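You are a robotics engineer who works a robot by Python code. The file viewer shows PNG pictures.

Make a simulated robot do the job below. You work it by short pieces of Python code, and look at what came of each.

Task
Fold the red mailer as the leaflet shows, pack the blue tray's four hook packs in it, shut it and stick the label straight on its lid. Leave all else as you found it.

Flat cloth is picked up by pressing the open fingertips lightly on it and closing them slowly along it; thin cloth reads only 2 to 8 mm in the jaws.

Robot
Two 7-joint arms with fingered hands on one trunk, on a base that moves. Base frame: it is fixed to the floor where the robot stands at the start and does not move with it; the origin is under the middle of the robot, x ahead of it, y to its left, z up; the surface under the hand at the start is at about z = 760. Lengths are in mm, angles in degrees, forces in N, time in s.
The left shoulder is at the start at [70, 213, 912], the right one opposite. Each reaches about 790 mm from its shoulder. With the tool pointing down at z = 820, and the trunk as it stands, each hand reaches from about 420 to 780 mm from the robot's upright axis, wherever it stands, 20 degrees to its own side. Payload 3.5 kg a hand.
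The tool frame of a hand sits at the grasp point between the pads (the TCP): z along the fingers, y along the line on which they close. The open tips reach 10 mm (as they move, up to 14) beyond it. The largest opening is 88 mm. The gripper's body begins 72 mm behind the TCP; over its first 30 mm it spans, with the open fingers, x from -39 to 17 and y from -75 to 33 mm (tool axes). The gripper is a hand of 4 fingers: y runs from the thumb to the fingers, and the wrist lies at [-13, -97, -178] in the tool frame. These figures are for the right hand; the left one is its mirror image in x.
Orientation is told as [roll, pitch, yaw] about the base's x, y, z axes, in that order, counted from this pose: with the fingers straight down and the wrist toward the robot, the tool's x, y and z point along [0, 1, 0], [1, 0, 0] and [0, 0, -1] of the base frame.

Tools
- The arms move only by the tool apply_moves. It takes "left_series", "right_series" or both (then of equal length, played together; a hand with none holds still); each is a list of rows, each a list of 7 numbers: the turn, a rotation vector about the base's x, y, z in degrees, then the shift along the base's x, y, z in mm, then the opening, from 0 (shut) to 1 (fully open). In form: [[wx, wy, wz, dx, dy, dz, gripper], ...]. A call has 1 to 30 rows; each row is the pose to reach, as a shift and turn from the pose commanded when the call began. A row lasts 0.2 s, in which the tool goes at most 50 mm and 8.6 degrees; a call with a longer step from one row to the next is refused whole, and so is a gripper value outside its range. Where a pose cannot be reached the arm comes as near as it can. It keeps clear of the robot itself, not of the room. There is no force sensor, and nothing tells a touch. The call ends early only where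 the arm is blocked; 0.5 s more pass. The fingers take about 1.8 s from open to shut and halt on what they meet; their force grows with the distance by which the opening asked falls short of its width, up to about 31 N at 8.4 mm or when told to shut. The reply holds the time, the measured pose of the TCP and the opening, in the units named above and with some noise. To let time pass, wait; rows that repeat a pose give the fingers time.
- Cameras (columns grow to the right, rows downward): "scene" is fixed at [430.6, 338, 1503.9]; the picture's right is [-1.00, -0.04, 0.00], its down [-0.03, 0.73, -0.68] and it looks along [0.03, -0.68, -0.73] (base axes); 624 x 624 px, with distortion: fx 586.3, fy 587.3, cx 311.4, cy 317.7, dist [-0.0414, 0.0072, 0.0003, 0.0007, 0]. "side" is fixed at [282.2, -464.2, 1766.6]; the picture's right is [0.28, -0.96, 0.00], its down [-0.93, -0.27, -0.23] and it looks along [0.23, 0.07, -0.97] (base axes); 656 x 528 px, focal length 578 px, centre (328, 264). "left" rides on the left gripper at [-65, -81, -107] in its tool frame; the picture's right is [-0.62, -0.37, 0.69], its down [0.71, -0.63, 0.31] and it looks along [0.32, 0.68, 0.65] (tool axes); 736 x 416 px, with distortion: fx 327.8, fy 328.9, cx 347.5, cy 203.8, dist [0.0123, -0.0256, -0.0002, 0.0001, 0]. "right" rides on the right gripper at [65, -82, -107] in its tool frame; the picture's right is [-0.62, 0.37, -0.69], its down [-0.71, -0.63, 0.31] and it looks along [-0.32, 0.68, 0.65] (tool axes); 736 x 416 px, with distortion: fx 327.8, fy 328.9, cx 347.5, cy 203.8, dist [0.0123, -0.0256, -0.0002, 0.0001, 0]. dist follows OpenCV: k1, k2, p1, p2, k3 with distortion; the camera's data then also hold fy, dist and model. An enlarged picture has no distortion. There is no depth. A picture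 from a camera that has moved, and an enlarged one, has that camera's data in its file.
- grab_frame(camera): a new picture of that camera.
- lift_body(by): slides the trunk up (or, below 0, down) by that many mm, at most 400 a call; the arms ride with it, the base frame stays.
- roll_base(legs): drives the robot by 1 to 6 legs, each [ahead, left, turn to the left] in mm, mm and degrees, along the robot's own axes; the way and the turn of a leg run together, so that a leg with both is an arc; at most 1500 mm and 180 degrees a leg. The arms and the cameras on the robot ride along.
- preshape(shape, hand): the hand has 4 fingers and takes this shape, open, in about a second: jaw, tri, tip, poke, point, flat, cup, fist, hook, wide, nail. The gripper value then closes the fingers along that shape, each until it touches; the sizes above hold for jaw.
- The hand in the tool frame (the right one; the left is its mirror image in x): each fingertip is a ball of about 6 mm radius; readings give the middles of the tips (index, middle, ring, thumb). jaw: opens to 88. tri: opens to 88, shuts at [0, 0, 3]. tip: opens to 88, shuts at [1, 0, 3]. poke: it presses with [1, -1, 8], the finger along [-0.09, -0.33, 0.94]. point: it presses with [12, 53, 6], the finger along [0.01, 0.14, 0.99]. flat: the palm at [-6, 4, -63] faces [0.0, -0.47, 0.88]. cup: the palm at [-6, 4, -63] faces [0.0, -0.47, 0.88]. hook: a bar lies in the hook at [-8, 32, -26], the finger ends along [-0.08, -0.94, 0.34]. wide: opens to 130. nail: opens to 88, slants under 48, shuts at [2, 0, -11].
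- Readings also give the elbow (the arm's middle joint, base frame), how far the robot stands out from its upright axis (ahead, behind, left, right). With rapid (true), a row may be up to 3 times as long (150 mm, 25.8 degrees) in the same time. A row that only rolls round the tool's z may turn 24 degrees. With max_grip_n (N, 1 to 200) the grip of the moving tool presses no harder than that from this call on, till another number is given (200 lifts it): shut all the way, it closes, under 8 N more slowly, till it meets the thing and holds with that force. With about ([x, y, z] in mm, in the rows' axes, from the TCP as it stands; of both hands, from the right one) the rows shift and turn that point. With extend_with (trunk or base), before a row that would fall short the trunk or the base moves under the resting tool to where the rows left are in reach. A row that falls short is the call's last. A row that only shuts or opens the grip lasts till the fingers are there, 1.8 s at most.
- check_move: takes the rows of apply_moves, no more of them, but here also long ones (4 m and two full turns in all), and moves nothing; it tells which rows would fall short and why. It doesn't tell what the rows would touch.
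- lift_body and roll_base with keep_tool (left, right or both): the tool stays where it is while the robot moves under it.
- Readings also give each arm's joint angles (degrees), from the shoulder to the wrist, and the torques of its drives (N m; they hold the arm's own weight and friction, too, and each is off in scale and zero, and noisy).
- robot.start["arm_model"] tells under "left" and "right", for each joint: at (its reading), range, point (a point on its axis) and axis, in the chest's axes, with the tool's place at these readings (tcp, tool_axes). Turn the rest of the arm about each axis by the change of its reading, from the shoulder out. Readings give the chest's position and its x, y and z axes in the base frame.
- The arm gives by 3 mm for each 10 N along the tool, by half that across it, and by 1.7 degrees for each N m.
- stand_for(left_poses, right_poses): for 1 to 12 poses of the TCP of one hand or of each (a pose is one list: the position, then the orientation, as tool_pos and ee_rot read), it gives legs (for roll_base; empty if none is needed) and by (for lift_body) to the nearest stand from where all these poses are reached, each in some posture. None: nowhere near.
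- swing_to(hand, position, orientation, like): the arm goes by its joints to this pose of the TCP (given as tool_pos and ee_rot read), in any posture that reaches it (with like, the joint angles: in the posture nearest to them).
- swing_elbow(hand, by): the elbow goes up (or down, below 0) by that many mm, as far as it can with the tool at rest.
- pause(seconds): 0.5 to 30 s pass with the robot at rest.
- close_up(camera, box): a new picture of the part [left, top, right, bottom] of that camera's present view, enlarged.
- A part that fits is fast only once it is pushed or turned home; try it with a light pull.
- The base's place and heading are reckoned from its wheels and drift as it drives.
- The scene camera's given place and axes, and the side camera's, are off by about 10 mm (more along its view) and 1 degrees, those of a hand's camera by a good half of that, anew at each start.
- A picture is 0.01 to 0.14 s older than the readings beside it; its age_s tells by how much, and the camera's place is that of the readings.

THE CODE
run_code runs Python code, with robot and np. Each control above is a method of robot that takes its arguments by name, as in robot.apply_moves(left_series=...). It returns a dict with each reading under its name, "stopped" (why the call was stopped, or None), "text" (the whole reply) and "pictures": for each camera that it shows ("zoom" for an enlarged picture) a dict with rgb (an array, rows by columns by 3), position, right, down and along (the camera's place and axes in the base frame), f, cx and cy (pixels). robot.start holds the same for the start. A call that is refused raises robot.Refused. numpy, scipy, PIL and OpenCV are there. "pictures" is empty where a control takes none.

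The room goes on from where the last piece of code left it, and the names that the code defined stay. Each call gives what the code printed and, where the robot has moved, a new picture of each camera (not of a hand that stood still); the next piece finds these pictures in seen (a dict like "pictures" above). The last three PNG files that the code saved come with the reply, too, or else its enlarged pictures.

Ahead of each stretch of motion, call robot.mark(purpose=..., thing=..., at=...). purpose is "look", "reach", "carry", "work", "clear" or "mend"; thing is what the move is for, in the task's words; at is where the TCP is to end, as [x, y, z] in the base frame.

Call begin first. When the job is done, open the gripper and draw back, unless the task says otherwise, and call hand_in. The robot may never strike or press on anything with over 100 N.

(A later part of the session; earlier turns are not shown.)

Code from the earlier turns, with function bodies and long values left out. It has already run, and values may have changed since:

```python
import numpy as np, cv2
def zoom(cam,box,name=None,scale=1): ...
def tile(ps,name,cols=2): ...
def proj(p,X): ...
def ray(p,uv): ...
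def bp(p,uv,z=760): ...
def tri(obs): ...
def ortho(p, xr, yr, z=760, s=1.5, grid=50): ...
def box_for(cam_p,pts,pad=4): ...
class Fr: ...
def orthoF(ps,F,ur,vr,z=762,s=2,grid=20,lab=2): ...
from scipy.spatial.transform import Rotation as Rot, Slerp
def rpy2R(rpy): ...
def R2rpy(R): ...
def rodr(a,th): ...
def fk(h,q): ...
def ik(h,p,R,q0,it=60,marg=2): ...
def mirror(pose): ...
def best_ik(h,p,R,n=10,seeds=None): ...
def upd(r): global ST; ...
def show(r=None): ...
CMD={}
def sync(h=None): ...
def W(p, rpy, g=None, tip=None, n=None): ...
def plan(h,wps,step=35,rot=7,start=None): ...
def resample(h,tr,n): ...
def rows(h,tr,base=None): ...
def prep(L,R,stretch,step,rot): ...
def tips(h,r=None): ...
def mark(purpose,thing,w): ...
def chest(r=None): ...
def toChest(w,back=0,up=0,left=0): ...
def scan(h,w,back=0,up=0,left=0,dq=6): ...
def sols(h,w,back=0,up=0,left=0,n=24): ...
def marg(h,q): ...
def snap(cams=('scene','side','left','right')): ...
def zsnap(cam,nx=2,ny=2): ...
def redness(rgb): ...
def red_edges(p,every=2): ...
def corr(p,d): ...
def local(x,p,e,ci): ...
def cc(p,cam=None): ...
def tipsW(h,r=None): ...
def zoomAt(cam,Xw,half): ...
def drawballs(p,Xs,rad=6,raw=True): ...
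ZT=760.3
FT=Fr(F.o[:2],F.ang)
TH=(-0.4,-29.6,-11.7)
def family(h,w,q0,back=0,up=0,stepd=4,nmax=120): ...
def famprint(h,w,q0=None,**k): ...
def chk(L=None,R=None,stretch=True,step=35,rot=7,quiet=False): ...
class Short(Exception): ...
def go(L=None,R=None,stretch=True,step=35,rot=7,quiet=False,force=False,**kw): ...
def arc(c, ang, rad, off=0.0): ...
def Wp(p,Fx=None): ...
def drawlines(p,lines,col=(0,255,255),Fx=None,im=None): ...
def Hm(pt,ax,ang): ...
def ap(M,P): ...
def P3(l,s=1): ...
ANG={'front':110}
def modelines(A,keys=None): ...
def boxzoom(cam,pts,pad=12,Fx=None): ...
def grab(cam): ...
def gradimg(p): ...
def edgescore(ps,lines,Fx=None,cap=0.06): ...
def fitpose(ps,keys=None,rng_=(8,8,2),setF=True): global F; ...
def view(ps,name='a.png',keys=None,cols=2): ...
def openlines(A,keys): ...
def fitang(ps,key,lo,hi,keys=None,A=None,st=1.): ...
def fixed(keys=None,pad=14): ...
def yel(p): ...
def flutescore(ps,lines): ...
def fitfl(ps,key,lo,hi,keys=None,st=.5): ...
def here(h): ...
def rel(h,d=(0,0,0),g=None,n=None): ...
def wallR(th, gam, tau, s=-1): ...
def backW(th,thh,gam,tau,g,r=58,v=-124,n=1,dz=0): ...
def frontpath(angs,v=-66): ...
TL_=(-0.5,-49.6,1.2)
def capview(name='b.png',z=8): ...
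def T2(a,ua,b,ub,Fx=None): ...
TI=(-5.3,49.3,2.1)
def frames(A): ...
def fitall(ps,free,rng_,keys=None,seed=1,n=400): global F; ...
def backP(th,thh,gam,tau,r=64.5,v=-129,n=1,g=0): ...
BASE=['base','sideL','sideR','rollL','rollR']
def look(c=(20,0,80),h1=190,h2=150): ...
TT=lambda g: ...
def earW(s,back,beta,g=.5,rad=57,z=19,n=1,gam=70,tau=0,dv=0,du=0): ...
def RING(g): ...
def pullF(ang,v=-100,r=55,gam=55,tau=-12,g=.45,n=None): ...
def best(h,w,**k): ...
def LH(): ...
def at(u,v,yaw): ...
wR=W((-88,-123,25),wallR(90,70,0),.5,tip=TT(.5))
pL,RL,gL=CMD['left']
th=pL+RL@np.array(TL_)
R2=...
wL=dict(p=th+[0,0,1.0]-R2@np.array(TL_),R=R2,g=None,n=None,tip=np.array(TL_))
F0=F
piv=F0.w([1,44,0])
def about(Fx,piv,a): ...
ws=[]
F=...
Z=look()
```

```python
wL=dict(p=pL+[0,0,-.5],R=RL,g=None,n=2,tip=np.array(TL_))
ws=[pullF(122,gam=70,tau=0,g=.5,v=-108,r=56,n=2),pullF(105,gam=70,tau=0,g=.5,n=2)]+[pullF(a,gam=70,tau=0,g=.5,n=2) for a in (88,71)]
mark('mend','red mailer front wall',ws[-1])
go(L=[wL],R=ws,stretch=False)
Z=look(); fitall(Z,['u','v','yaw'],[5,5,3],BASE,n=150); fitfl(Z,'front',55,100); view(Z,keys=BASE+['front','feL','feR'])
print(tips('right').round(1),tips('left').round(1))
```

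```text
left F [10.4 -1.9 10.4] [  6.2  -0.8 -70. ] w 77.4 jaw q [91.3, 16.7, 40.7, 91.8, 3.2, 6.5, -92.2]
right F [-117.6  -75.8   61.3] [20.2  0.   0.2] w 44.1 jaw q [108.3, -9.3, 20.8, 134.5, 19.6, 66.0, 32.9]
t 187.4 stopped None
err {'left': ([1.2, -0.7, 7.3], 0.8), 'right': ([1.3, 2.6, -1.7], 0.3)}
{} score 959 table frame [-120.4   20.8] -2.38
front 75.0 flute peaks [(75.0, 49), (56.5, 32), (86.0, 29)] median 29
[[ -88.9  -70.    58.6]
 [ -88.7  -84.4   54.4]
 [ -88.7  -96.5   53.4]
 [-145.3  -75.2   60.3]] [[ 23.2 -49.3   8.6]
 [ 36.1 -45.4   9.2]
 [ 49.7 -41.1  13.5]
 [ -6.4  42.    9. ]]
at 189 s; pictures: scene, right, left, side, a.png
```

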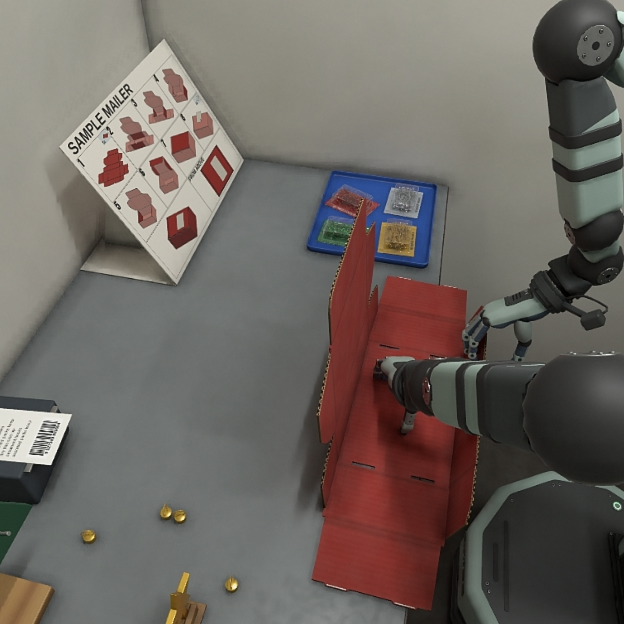

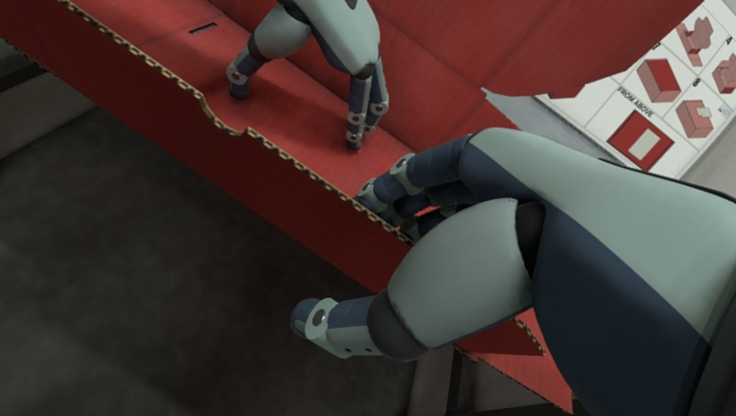

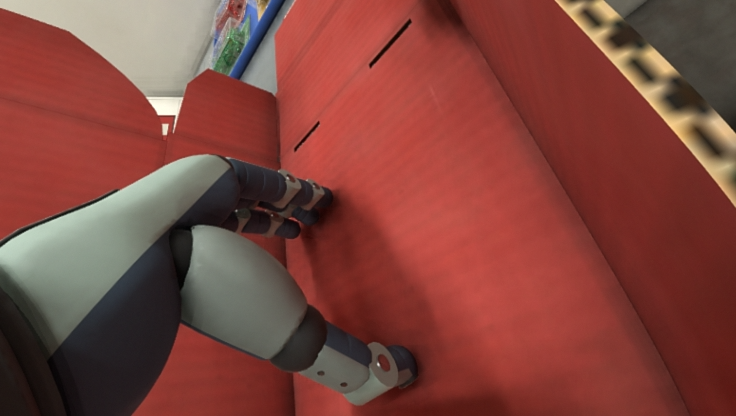

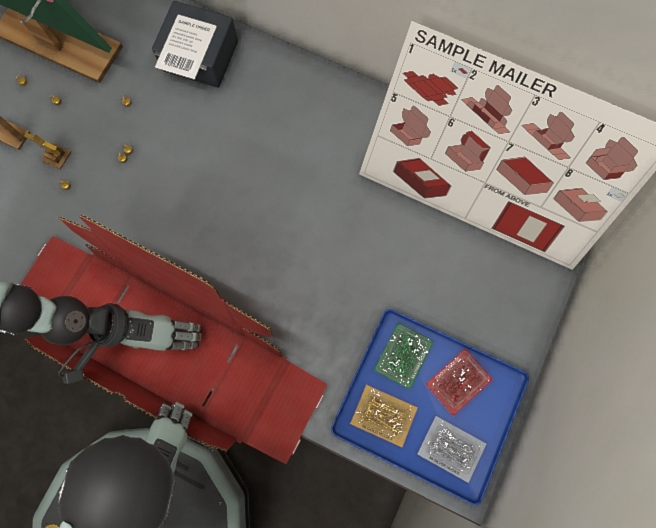

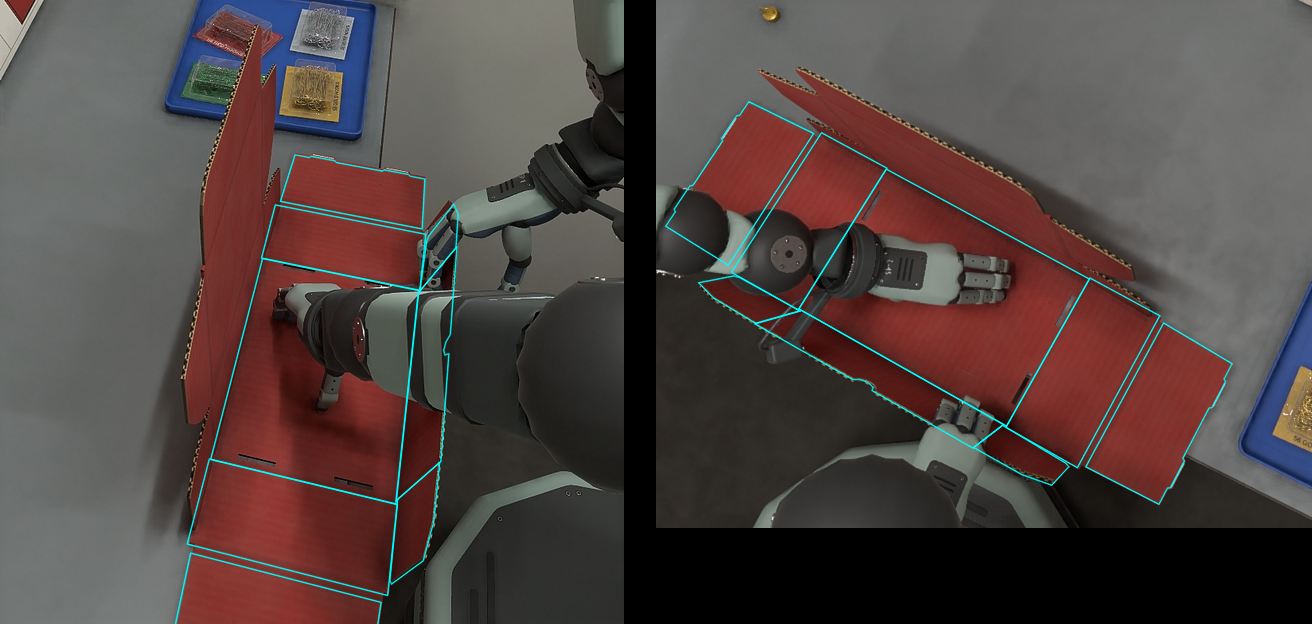

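```python
w=pullF(66,gam=70,tau=0,g=.5,n=1)
mark('mend','red mailer front wall',w); go(R=[w],quiet=True); upd(robot.pause(seconds=2.5))
Z=look(); fitfl(Z,'front',55,100)
ws=[W((-112,-100,56),wallR(90,70,0),.5,tip=TT(.5),n=2),W((-100,-140,38),wallR(90,70,0),.5,tip=TT(.5),n=2),earW(-1,False,-9,n=2)]
mark('reach','red mailer front right ear',ws[-1]); go(R=ws)
Z=look(); fitall(Z,['u','v','yaw'],[5,5,3],BASE,n=100); fitfl(Z,'front',70,110); fitfl(Z,'feR',-20,30); view(Z,keys=BASE+['front','feL','feR','back','beR'])
print(tips('right').round(1))
```

```text
front 70.0 flute peaks [(70.0, 47), (57.5, 32), (83.5, 30)] median 29
left F [10.1 -1.8 11.6] [  6.2  -0.9 -69.8] w 76.9 jaw q [91.4, 16.8, 40.7, 92.0, 3.3, 6.7, -91.9]
right F [ -68.1 -169.2   18.4] [20.2  0.   0.2] w 43.7 jaw q [99.3, -0.3, -13.2, 122.2, -48.7, 54.4, -21.2]
t 195.5 stopped None
err {'right': ([0.8, 1.7, -2.5], 0.3)}
{} score 926 table frame [-120.4   20.7] -2.38
front 82.0 flute peaks [(82.0, 62), (109.0, 27)] median 29
feR 1.5 flute peaks [(1.5, 21), (27.5, 16), (23.0, 16)] median 16
[[ -39.3 -163.4   15.7]
 [ -40.1 -176.7   12.2]
 [ -39.3 -190.6   11.3]
 [ -95.7 -168.6   17.4]]
at 197 s; pictures: scene, right, side, a.png
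```

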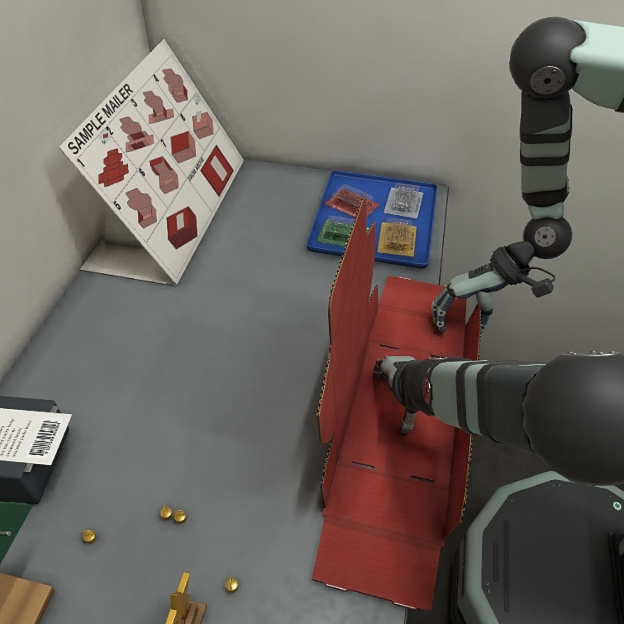

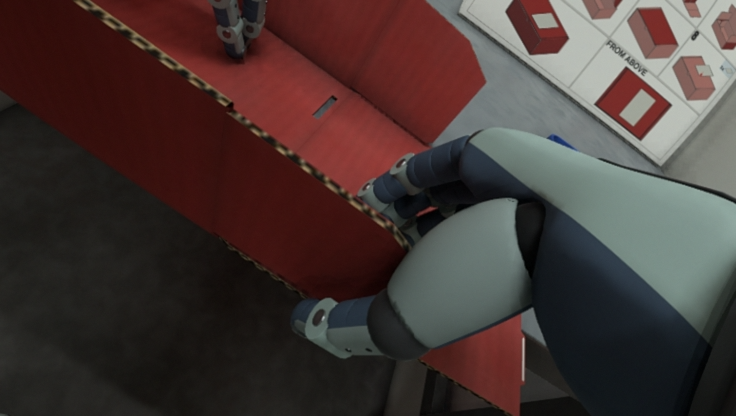

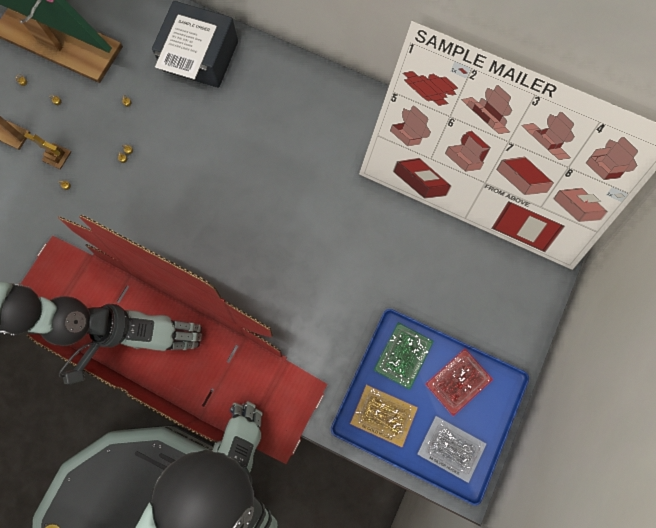

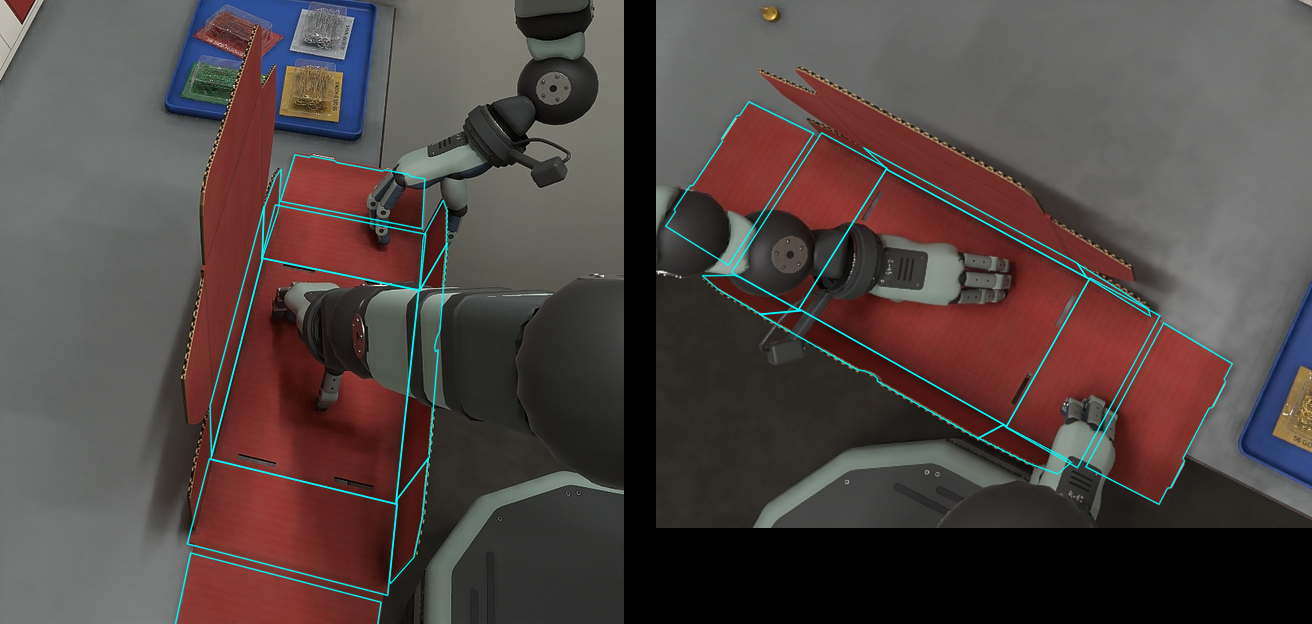

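```python
ws=[earW(-1,False,b,z=23,du=-1) for b in (5,20,35,50,65,80,95,108,120)]
mark('work','red mailer front right ear',ws[-1]); go(R=ws)
Z=look(); ANG['feR']=120; fitall(Z,['u','v','yaw'],[5,5,3],BASE,n=100); fitfl(Z,'front',70,110); fitfl(Z,'feR',60,140); view(Z,keys=BASE+['front','feL','feR','back','beR'])
print(tips('right').round(1))
```

```text
left F [ 9.8 -1.3 12.1] [  6.2  -1.  -69.8] w 75.9 jaw q [91.4, 16.9, 40.7, 92.2, 3.1, 6.8, -92.0]
right F [ -2.3 -93.1  22.5] [20.1  0.   0.3] w 43.8 jaw q [106.1, -9.0, 2.9, 111.0, -12.0, 45.2, 12.6]
t 200.2 stopped None
err {'right': ([-1.2, 0.2, -2.4], 0.3)}
{} score 875 table frame [-120.6   20. ] -2.25
front 89.5 flute peaks [(89.5, 57)] median 29
feR 122.0 flute peaks [(122.0, 21), (132.0, 14), (104.0, 14)] median 13
[[  26.4  -86.6   19.8]
 [  25.6 -100.    16.4]
 [  26.4 -113.9   15.4]
 [ -30.3  -90.9   20.3]]
at 201 s; pictures: scene, right, side, a.png
```

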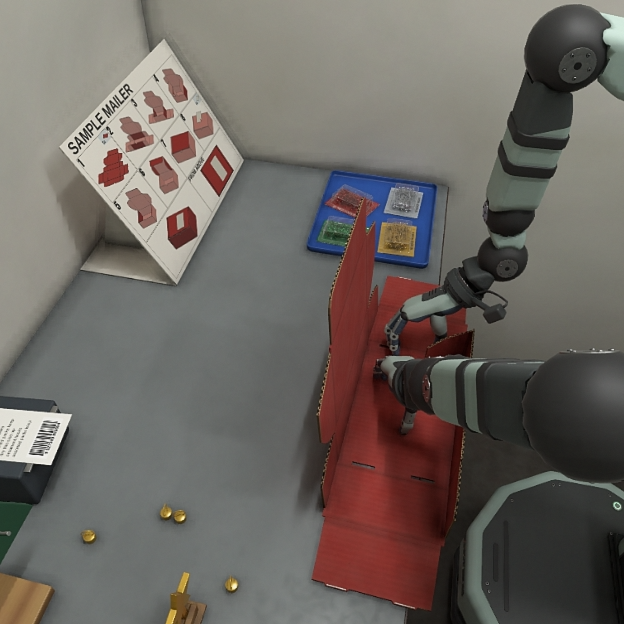

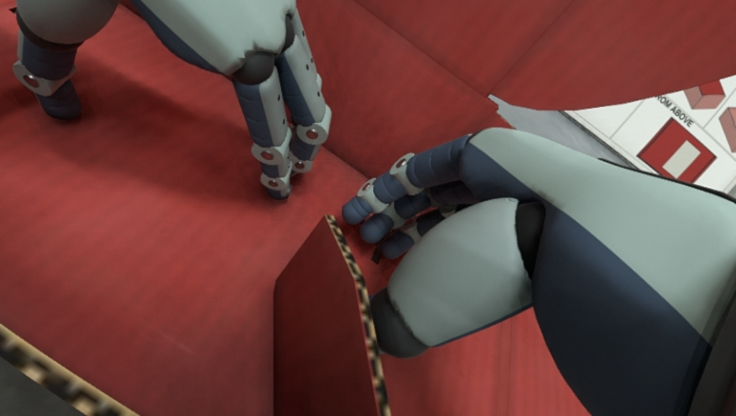

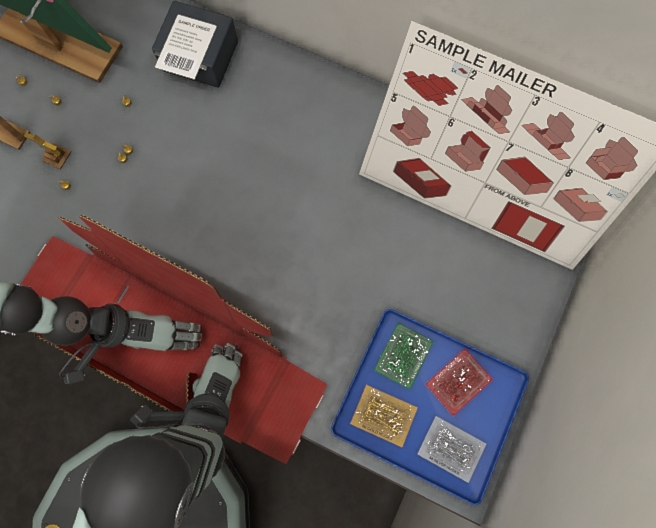

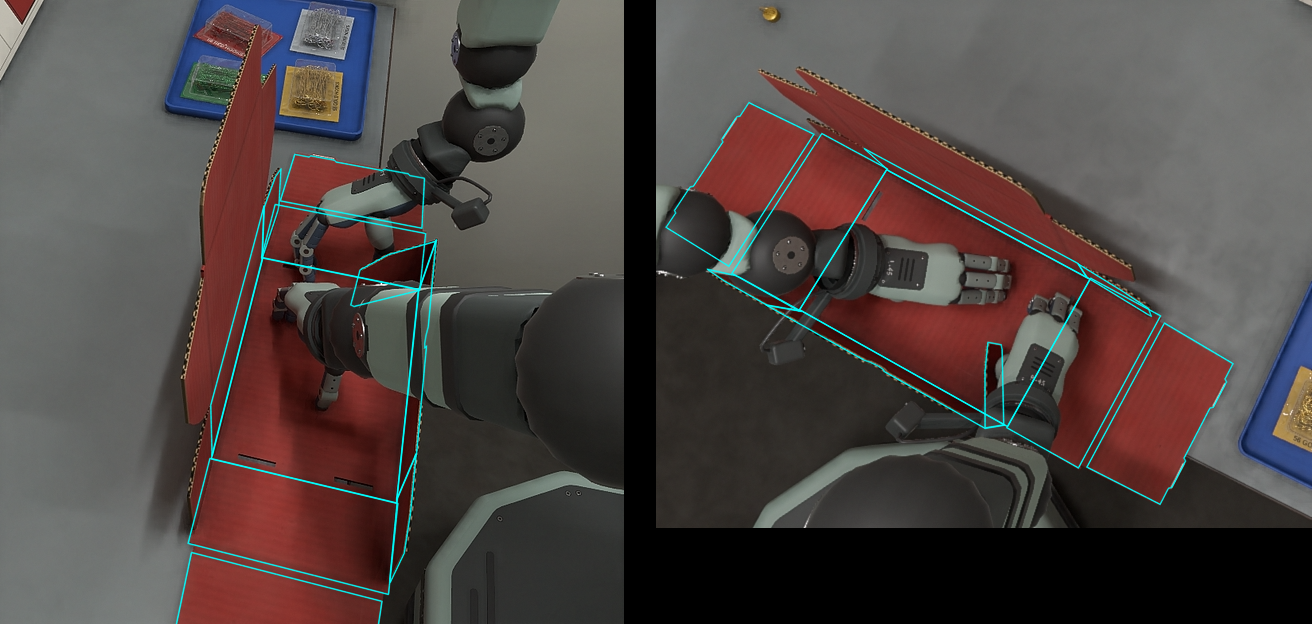

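```python
upd(robot.pause(seconds=1.5))
def IDX(g,s=-1): return (-5*s,6+44*g,3)
Rr=wallR(90,70,0)
ws=[W((32,-150,24),Rr,.55,tip=IDX(.55),n=2),W((55,-204,24),Rr,.6,tip=IDX(.6),n=2),W((92,-209,23),Rr,.6,tip=IDX(.6),n=1),W((100,-196,22),Rr,.6,tip=IDX(.6),n=1),earW(-1,True,-8,g=.6,rad=63,z=22)]
mark('reach','red mailer back right ear',ws[-1]); go(R=ws)
Z=look(); fitfl(Z,'front',70,110); fitfl(Z,'feR',60,140); fitfl(Z,'back',70,100,keys=['back','lid','tuck','wingL','wingR']); view(Z,keys=BASE+['front','feL','feR','back','beR'])
print(tips('right').round(1))
```

```text
left F [ 9.8 -0.6 12. ] [  6.2  -1.  -70. ] w 75.9 jaw q [91.3, 16.9, 40.7, 92.1, 3.0, 6.7, -92.2]
right F [  65.6 -179.1   22.5] [20.1  0.   0.1] w 53.0 jaw q [102.8, -0.8, -11.7, 96.9, -29.5, 31.8, 3.9]
t 207.1 stopped None
err {'right': ([-1.2, 3.1, -0.6], 0.1)}
front 88.5 flute peaks [(88.5, 66), (109.5, 29)] median 31
feR 92.5 flute peaks [(92.5, 24), (102.0, 17), (119.0, 15)] median 16
back 85.5 flute peaks [(85.5, 181), (90.5, 147), (93.5, 146)] median 119
[[  97.7 -172.9   20.8]
 [  97.3 -186.3   16.8]
 [  97.6 -201.    13.8]
 [  33.3 -177.9   19.5]]
at 208 s; pictures: scene, right, side, a.png
```

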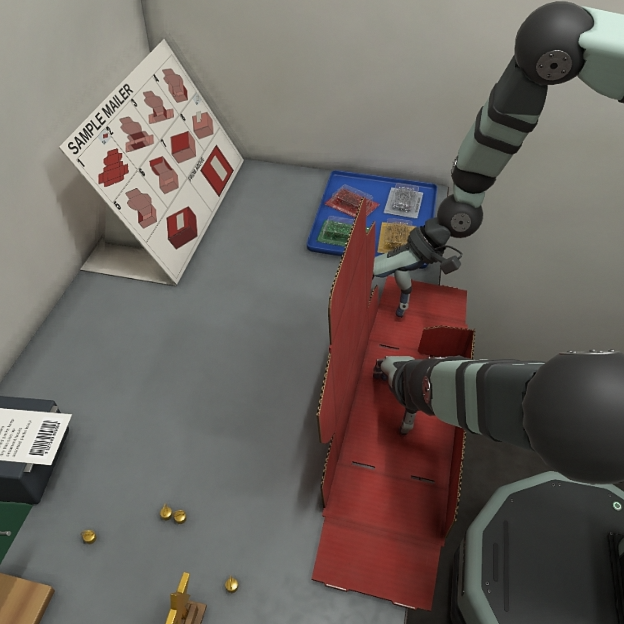

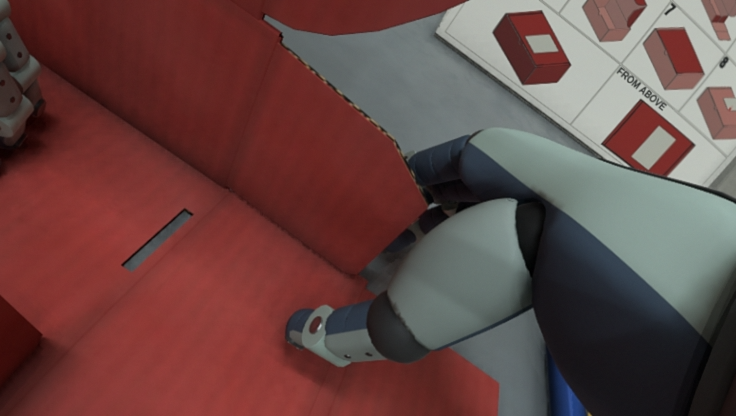

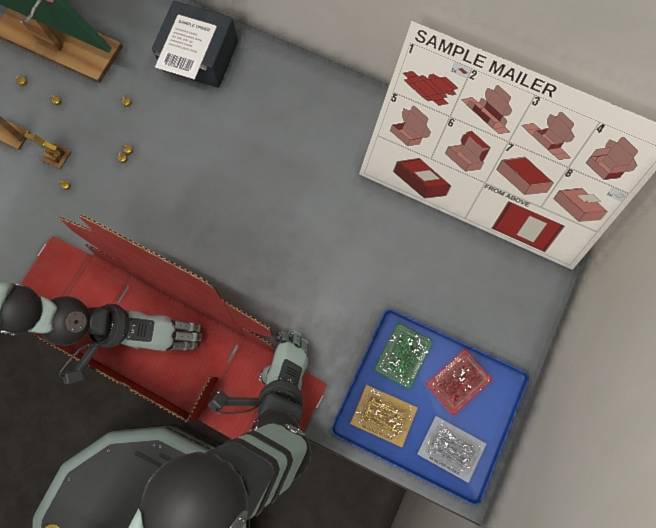

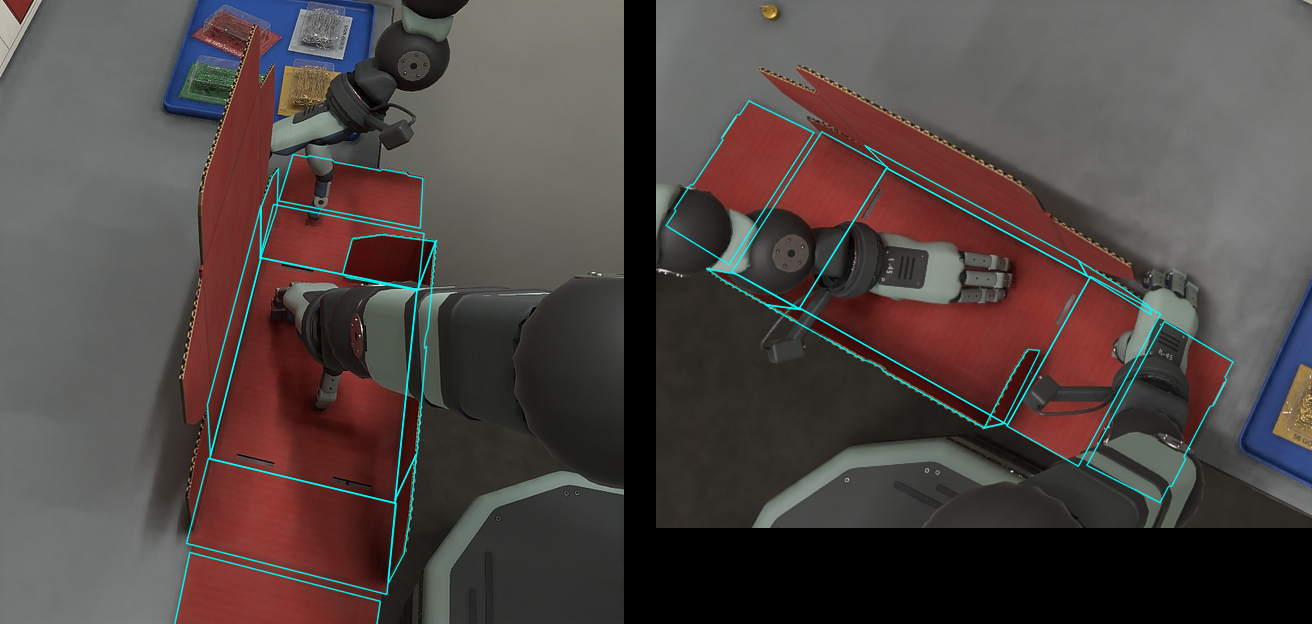

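```python
ws=[earW(-1,True,b,g=.6,rad=63-15*b/122,z=22) for b in (5,20,35,50,65,80,95,108,122)]
mark('work','red mailer back right ear',ws[-1]); go(R=ws)
Z=look(); ANG['beR']=120; fitall(Z,['u','v','yaw'],[5,5,3],BASE,n=100); fitfl(Z,'front',70,110); fitfl(Z,'feR',60,140); fitfl(Z,'back',70,100,keys=['back','lid','tuck','wingL','wingR']);fitfl(Z,'beR',60,140); view(Z,keys=BASE+['front','feL','feR','back','beR'])
print(tips('right').round(1))
```

```text
left F [ 9.6 -0.6 11.9] [  6.2  -1.  -70. ] w 75.9 jaw q [91.3, 16.9, 40.7, 92.0, 3.0, 6.7, -92.2]
right F [   6.1 -100.    21.4] [20.1  0.   0.1] w 52.5 jaw q [105.5, -8.5, 1.0, 109.2, -14.3, 43.8, 11.6]
t 211.2 stopped None
err {'right': ([-0.6, 1.2, -1.7], 0.1)}
{} score 877 table frame [-120.5   19.9] -2.16
front 88.5 flute peaks [(88.5, 57), (72.5, 30), (97.0, 22)] median 30
feR 113.0 flute peaks [(113.0, 21), (124.0, 15), (135.0, 14)] median 13
back 86.0 flute peaks [(86.0, 187), (99.0, 149), (94.5, 137)] median 115
beR 128.5 flute peaks [(128.5, 22), (63.5, 16), (94.0, 14)] median 14
[[  36.3  -94.4   20.6]
 [  37.5 -107.2   15.7]
 [  37.7 -121.9   12.7]
 [ -26.5  -98.7   18.4]]
at 212 s; pictures: scene, right, side, a.png
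```

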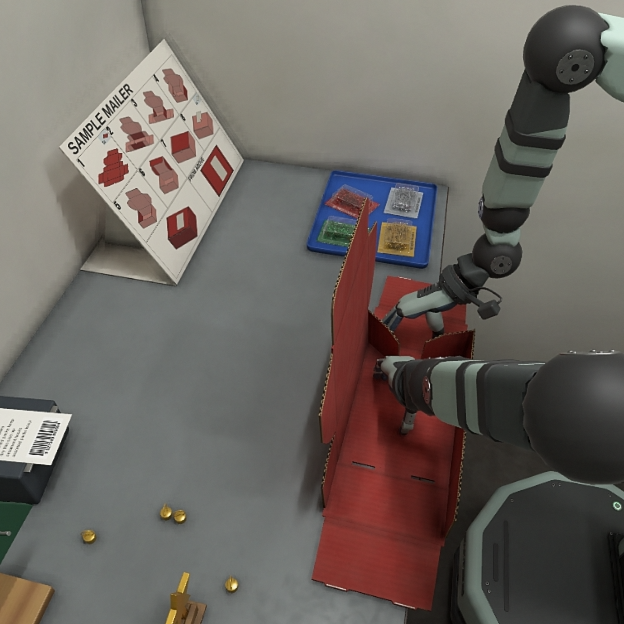

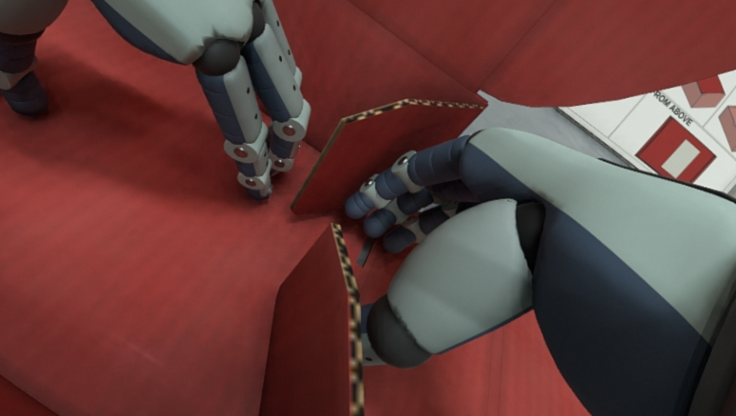

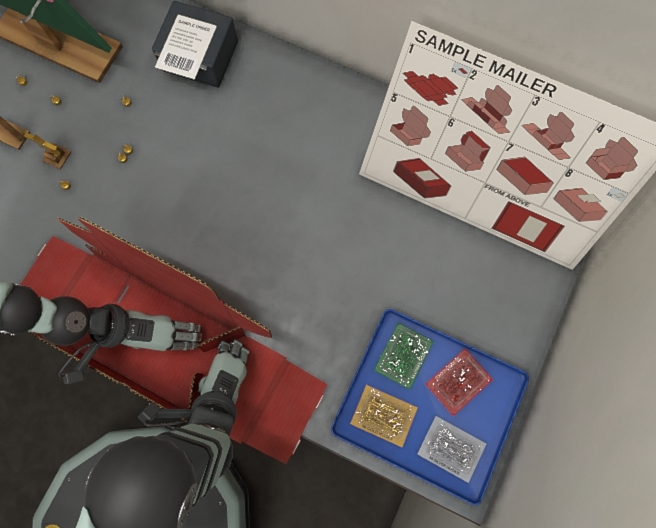

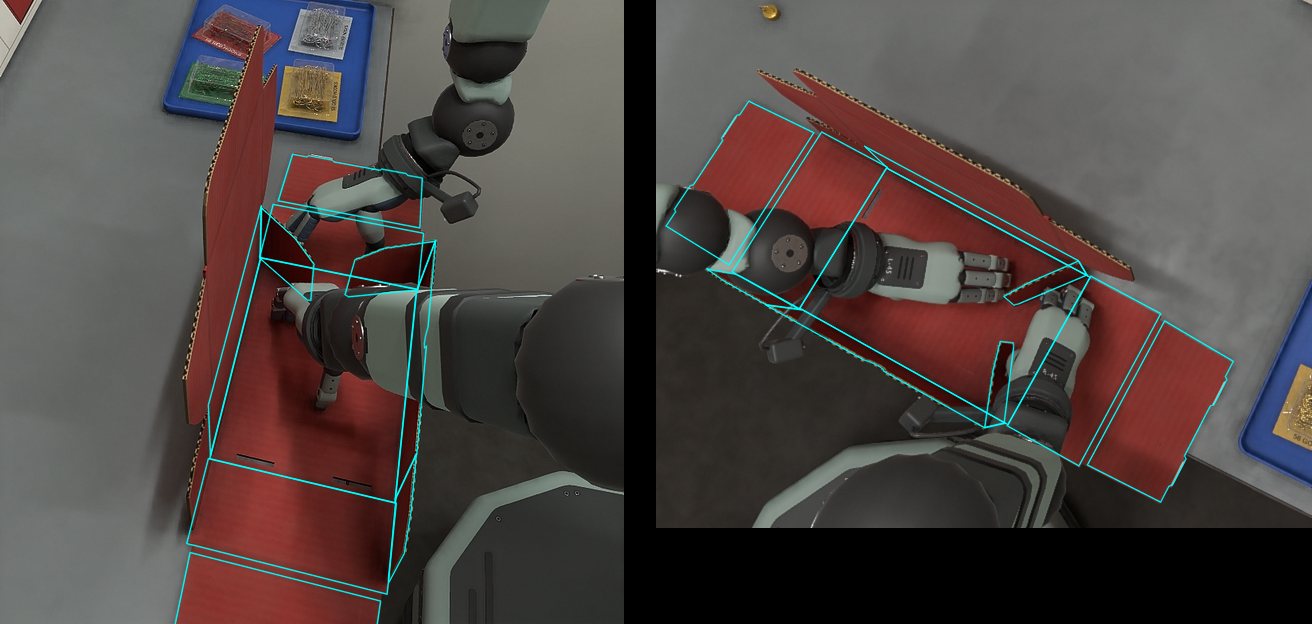

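```python
Rl=wallR(90,70,0,1)
Lw=[W((8,12,55),(5,0,-66),.9,n=3),W((-10,70,112),(-4,0,-45),.7,n=4),W((-99,192,98),Rl,.5,tip=TT(.5),n=7),earW(1,False,-11,z=36,dv=4,n=3),earW(1,False,-10,z=23,n=3)]
Rw=[W((28,-137,32),Rr,.6,tip=IDX(.6),n=3),W((0,-128,106),(10,0,25),.8,n=4),W((8,-15,98),(-6,0,70),1,n=7),W((10,-5,22),(-6,0,70),1,n=3),W((10,-5,2.5),(-6,0,70),1,n=3)]
mark('reach','red mailer front left ear',Lw[-1]); go(L=Lw,R=Rw,stretch=False)
Z=look(); fitall(Z,['u','v','yaw'],[5,5,3],BASE,n=100); fitfl(Z,'front',70,110); fitfl(Z,'feR',60,140); fitfl(Z,'back',70,100,keys=['back','lid','tuck','wingL','wingR']);fitfl(Z,'beR',60,140); view(Z,keys=BASE+['front','feL','feR','back','beR','beL'])
print(tips('right').round(1),tips('left').round(1))
```

```text
left F [-72.4 172.   25.2] [-19.9   0.1   0.3] w 44.6 jaw q [90.1, 58.1, 33.7, 121.4, -9.0, 34.9, -59.1]
right F [11.2 -0.8 10.5] [-6.1 -1.7 70.2] w 85.7 jaw q [101.5, -9.3, 9.6, 89.9, -22.6, 13.6, -61.3]
t 218.2 stopped None
err {'left': ([-2.6, 1.4, 0.3], 0.3), 'right': ([1.2, 4.2, 8.0], 1.7)}
{} score 1000 table frame [-118.4   19.6] -1.78
front 88.5 flute peaks [(88.5, 64), (76.0, 33), (105.0, 25)] median 32
feR 137.0 flute peaks [(137.0, 16), (96.0, 15), (83.0, 13)] median 13
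back 84.5 flute peaks [(84.5, 172), (99.5, 150), (81.0, 126)] median 111
beR 95.0 flute peaks [(95.0, 20), (133.0, 14), (122.5, 14)] median 14
[[ 22.   47.5   9.2]
 [ 34.   41.5   9.4]
 [ 48.   39.4  13.8]
 [ -8.1 -48.2   8.1]] [[ -45.8  166.8   24.7]
 [ -45.3  179.9   19.2]
 [ -45.6  195.    16.6]
 [-101.7  172.    23. ]]
at 218 s; pictures: scene, right, left, side, a.png
```

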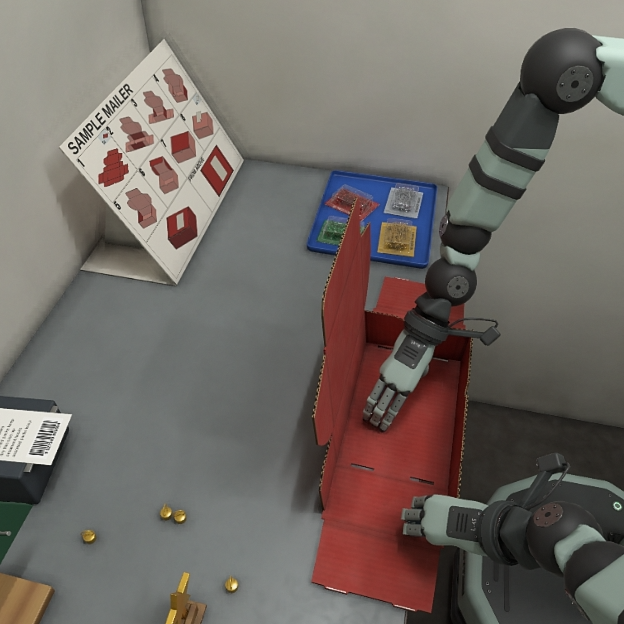

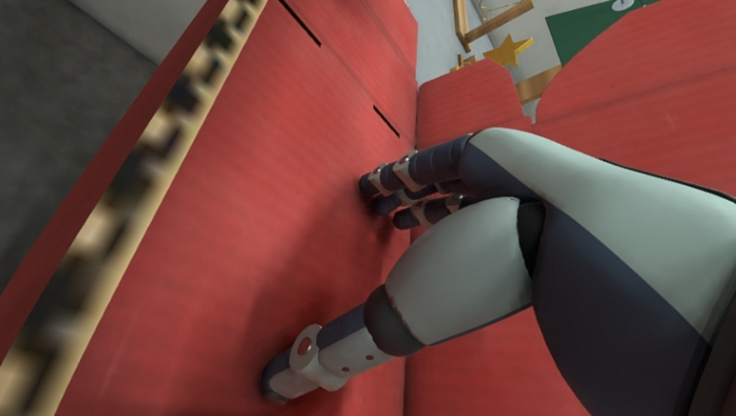

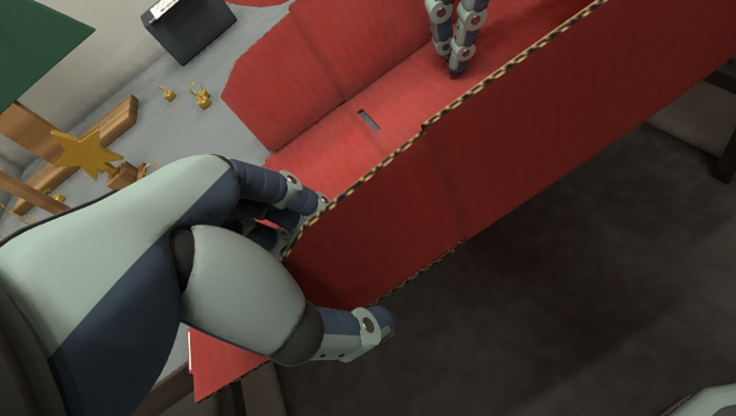

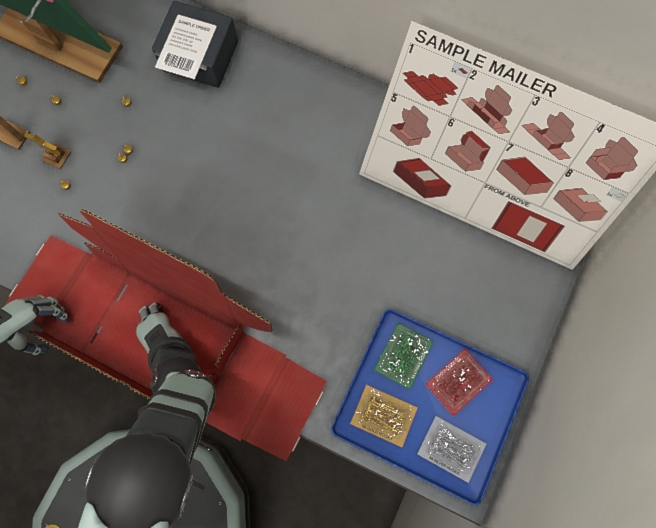

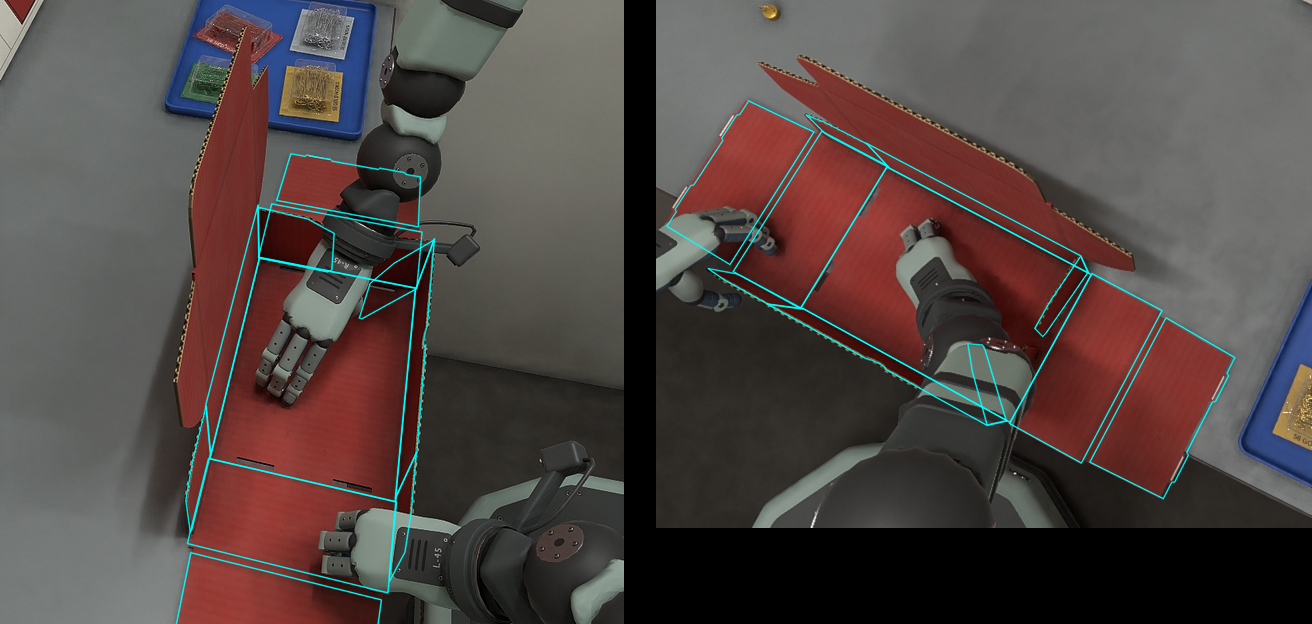

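```python
ANG['feR']=96
ws=[earW(1,False,b,rad=61-13*b/120,z=20) for b in (5,20,35,50,65,80,95,108,120)]
mark('work','red mailer front left ear',ws[-1]); go(L=ws)
Z=look(); ANG['feL']=120; fitall(Z,['u','v','yaw'],[5,5,3],BASE,n=100); fitfl(Z,'front',70,110); fitfl(Z,'feL',60,140); view(Z,keys=BASE+['front','feL','feR','back','beR','beL'])
print(tips('left').round(1))
```

```text
left F [ -9.  100.4  21.2] [-20.1   0.2   0.1] w 44.2 jaw q [86.7, 39.5, 44.3, 110.1, 3.5, 38.0, -40.3]
right F [11.2  2.4  9.9] [-6.1 -1.5 69.6] w 80.2 jaw q [100.6, -9.7, 9.8, 88.6, -21.9, 13.5, -60.7]
t 221.2 stopped None
err {'left': ([-1.0, 2.7, -0.7], 0.3)}
{} score 1040 table frame [-118.4   22.3] -1.9
front 88.5 flute peaks [(88.5, 56), (82.5, 29), (107.5, 24)] median 26
feL 126.0 flute peaks [(126.0, 20), (66.0, 15), (95.0, 15)] median 14
[[ 18.4  91.8  20.7]
 [ 18.8 104.9  15.2]
 [ 18.4 120.   12.5]
 [-37.2  95.4  18.9]]
at 222 s; pictures: scene, right, left, side, a.png
```

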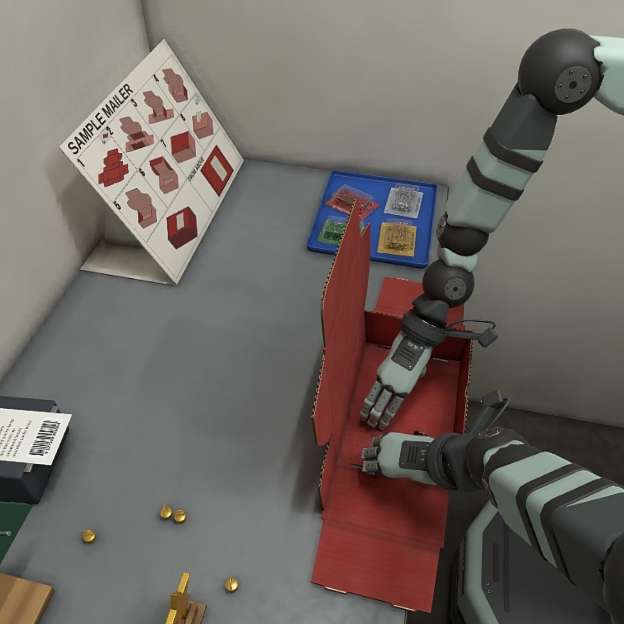

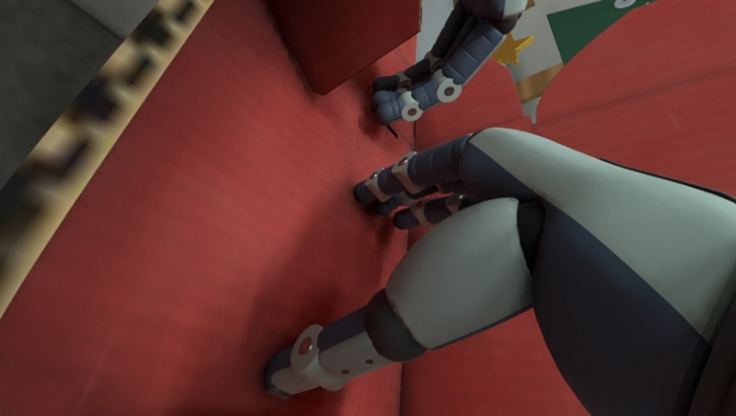

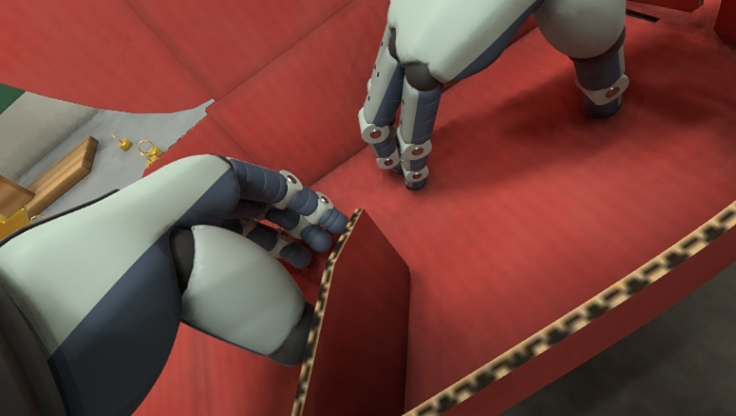

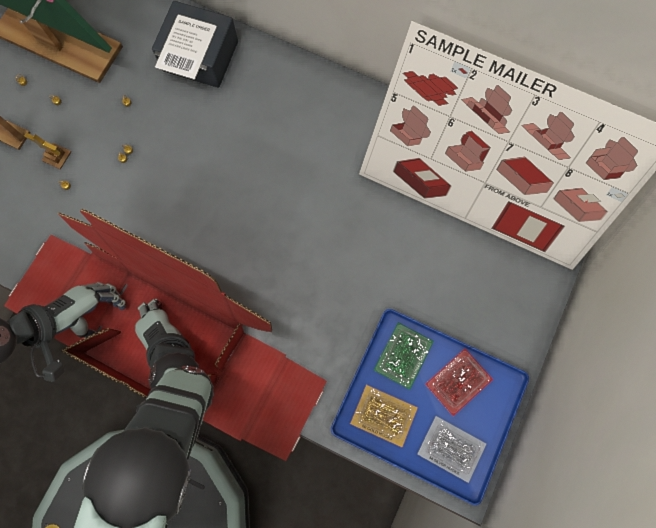

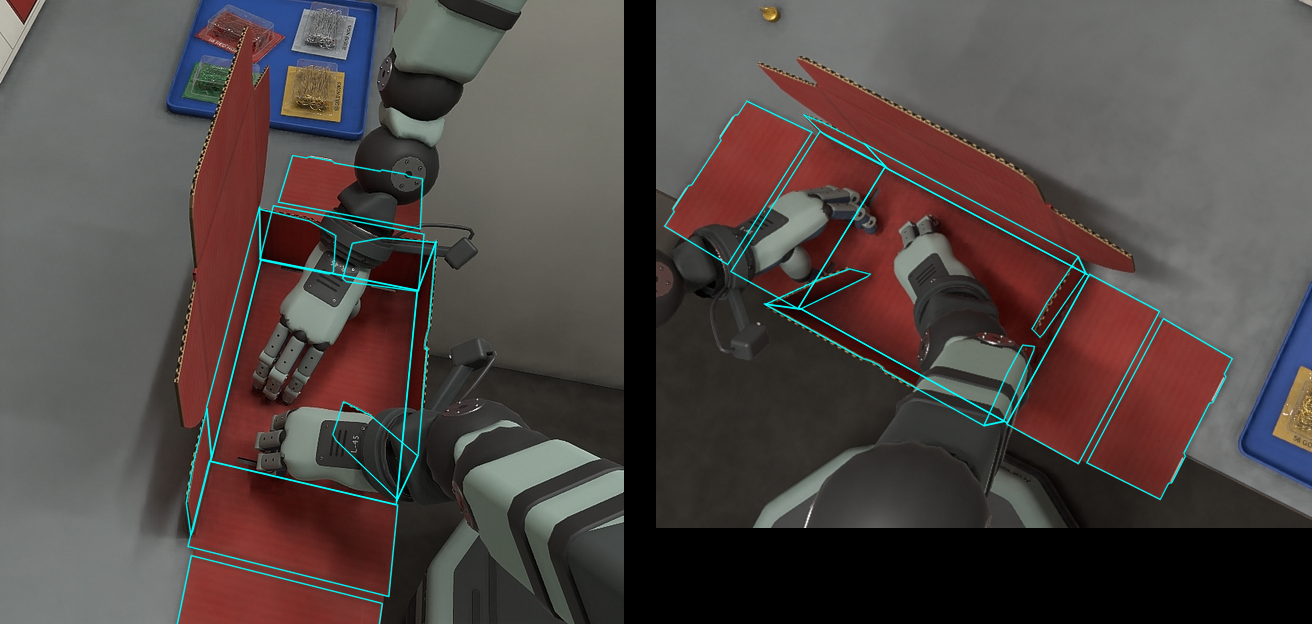

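```python
ws=[W((28,150,23),Rl,.55,tip=IDX(.55,1),n=2),W((55,204,24),Rl,.6,tip=IDX(.6,1),n=2),W((92,209,23),Rl,.6,tip=IDX(.6,1),n=1),W((102,196,22),Rl,.6,tip=IDX(.6,1),n=1),earW(1,True,-10,g=.6,rad=62,z=22)]
mark('reach','red mailer back left ear',ws[-1]); go(L=ws,quiet=True)
print(tips('left').round(1))
ws=[earW(1,True,b,g=.6,rad=62-14*b/120,z=22) for b in (5,20,35,50,65,80,95,108,120)]
mark('work','red mailer back left ear',ws[-1]); go(L=ws)
Z=look(); ANG['beL']=120; fitall(Z,['u','v','yaw'],[5,5,3],BASE,n=100); fitfl(Z,'front',70,110); fitfl(Z,'feL',80,140); fitfl(Z,'back',70,100,keys=['back','lid','tuck','wingL','wingR']);fitfl(Z,'beL',80,140); view(Z,keys=BASE+['front','feL','feR','back','beR','beL'])
print(tips('left').round(1))
```

```text
[[ 97.9 176.1  22.5]
 [ 98.9 190.   17.7]
 [ 99.7 203.7  16.1]
 [ 34.4 181.1  22.8]]
left F [  4.9 105.7  22.9] [-20.1   0.2   0.2] w 51.4 jaw q [91.3, 39.0, 41.5, 109.4, 4.6, 34.9, -37.1]
right F [11.2 -1.8 11.1] [-6.  -1.  69.9] w 76.1 jaw q [103.0, -9.7, 10.1, 90.4, -21.7, 12.8, -60.3]
t 227.5 stopped None
err {'left': ([-1.1, 2.9, -0.2], 0.3)}
{} score 1056 table frame [-118.3   22. ] -1.77
front 88.0 flute peaks [(88.0, 53), (78.5, 27), (72.0, 26)] median 26
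feL 110.5 flute peaks [(110.5, 17), (83.5, 14), (122.5, 12)] median 12
back 84.0 flute peaks [(84.0, 173), (99.0, 154), (80.0, 125)] median 105
beL 120.0 flute peaks [(120.0, 25), (88.5, 14), (100.5, 14)] median 14
[[ 36.5  99.7  21.5]
 [ 37.3 113.7  16.8]
 [ 38.1 127.4  15.2]
 [-27.2 105.   21.9]]
at 229 s; pictures: scene, right, left, side, a.png
```

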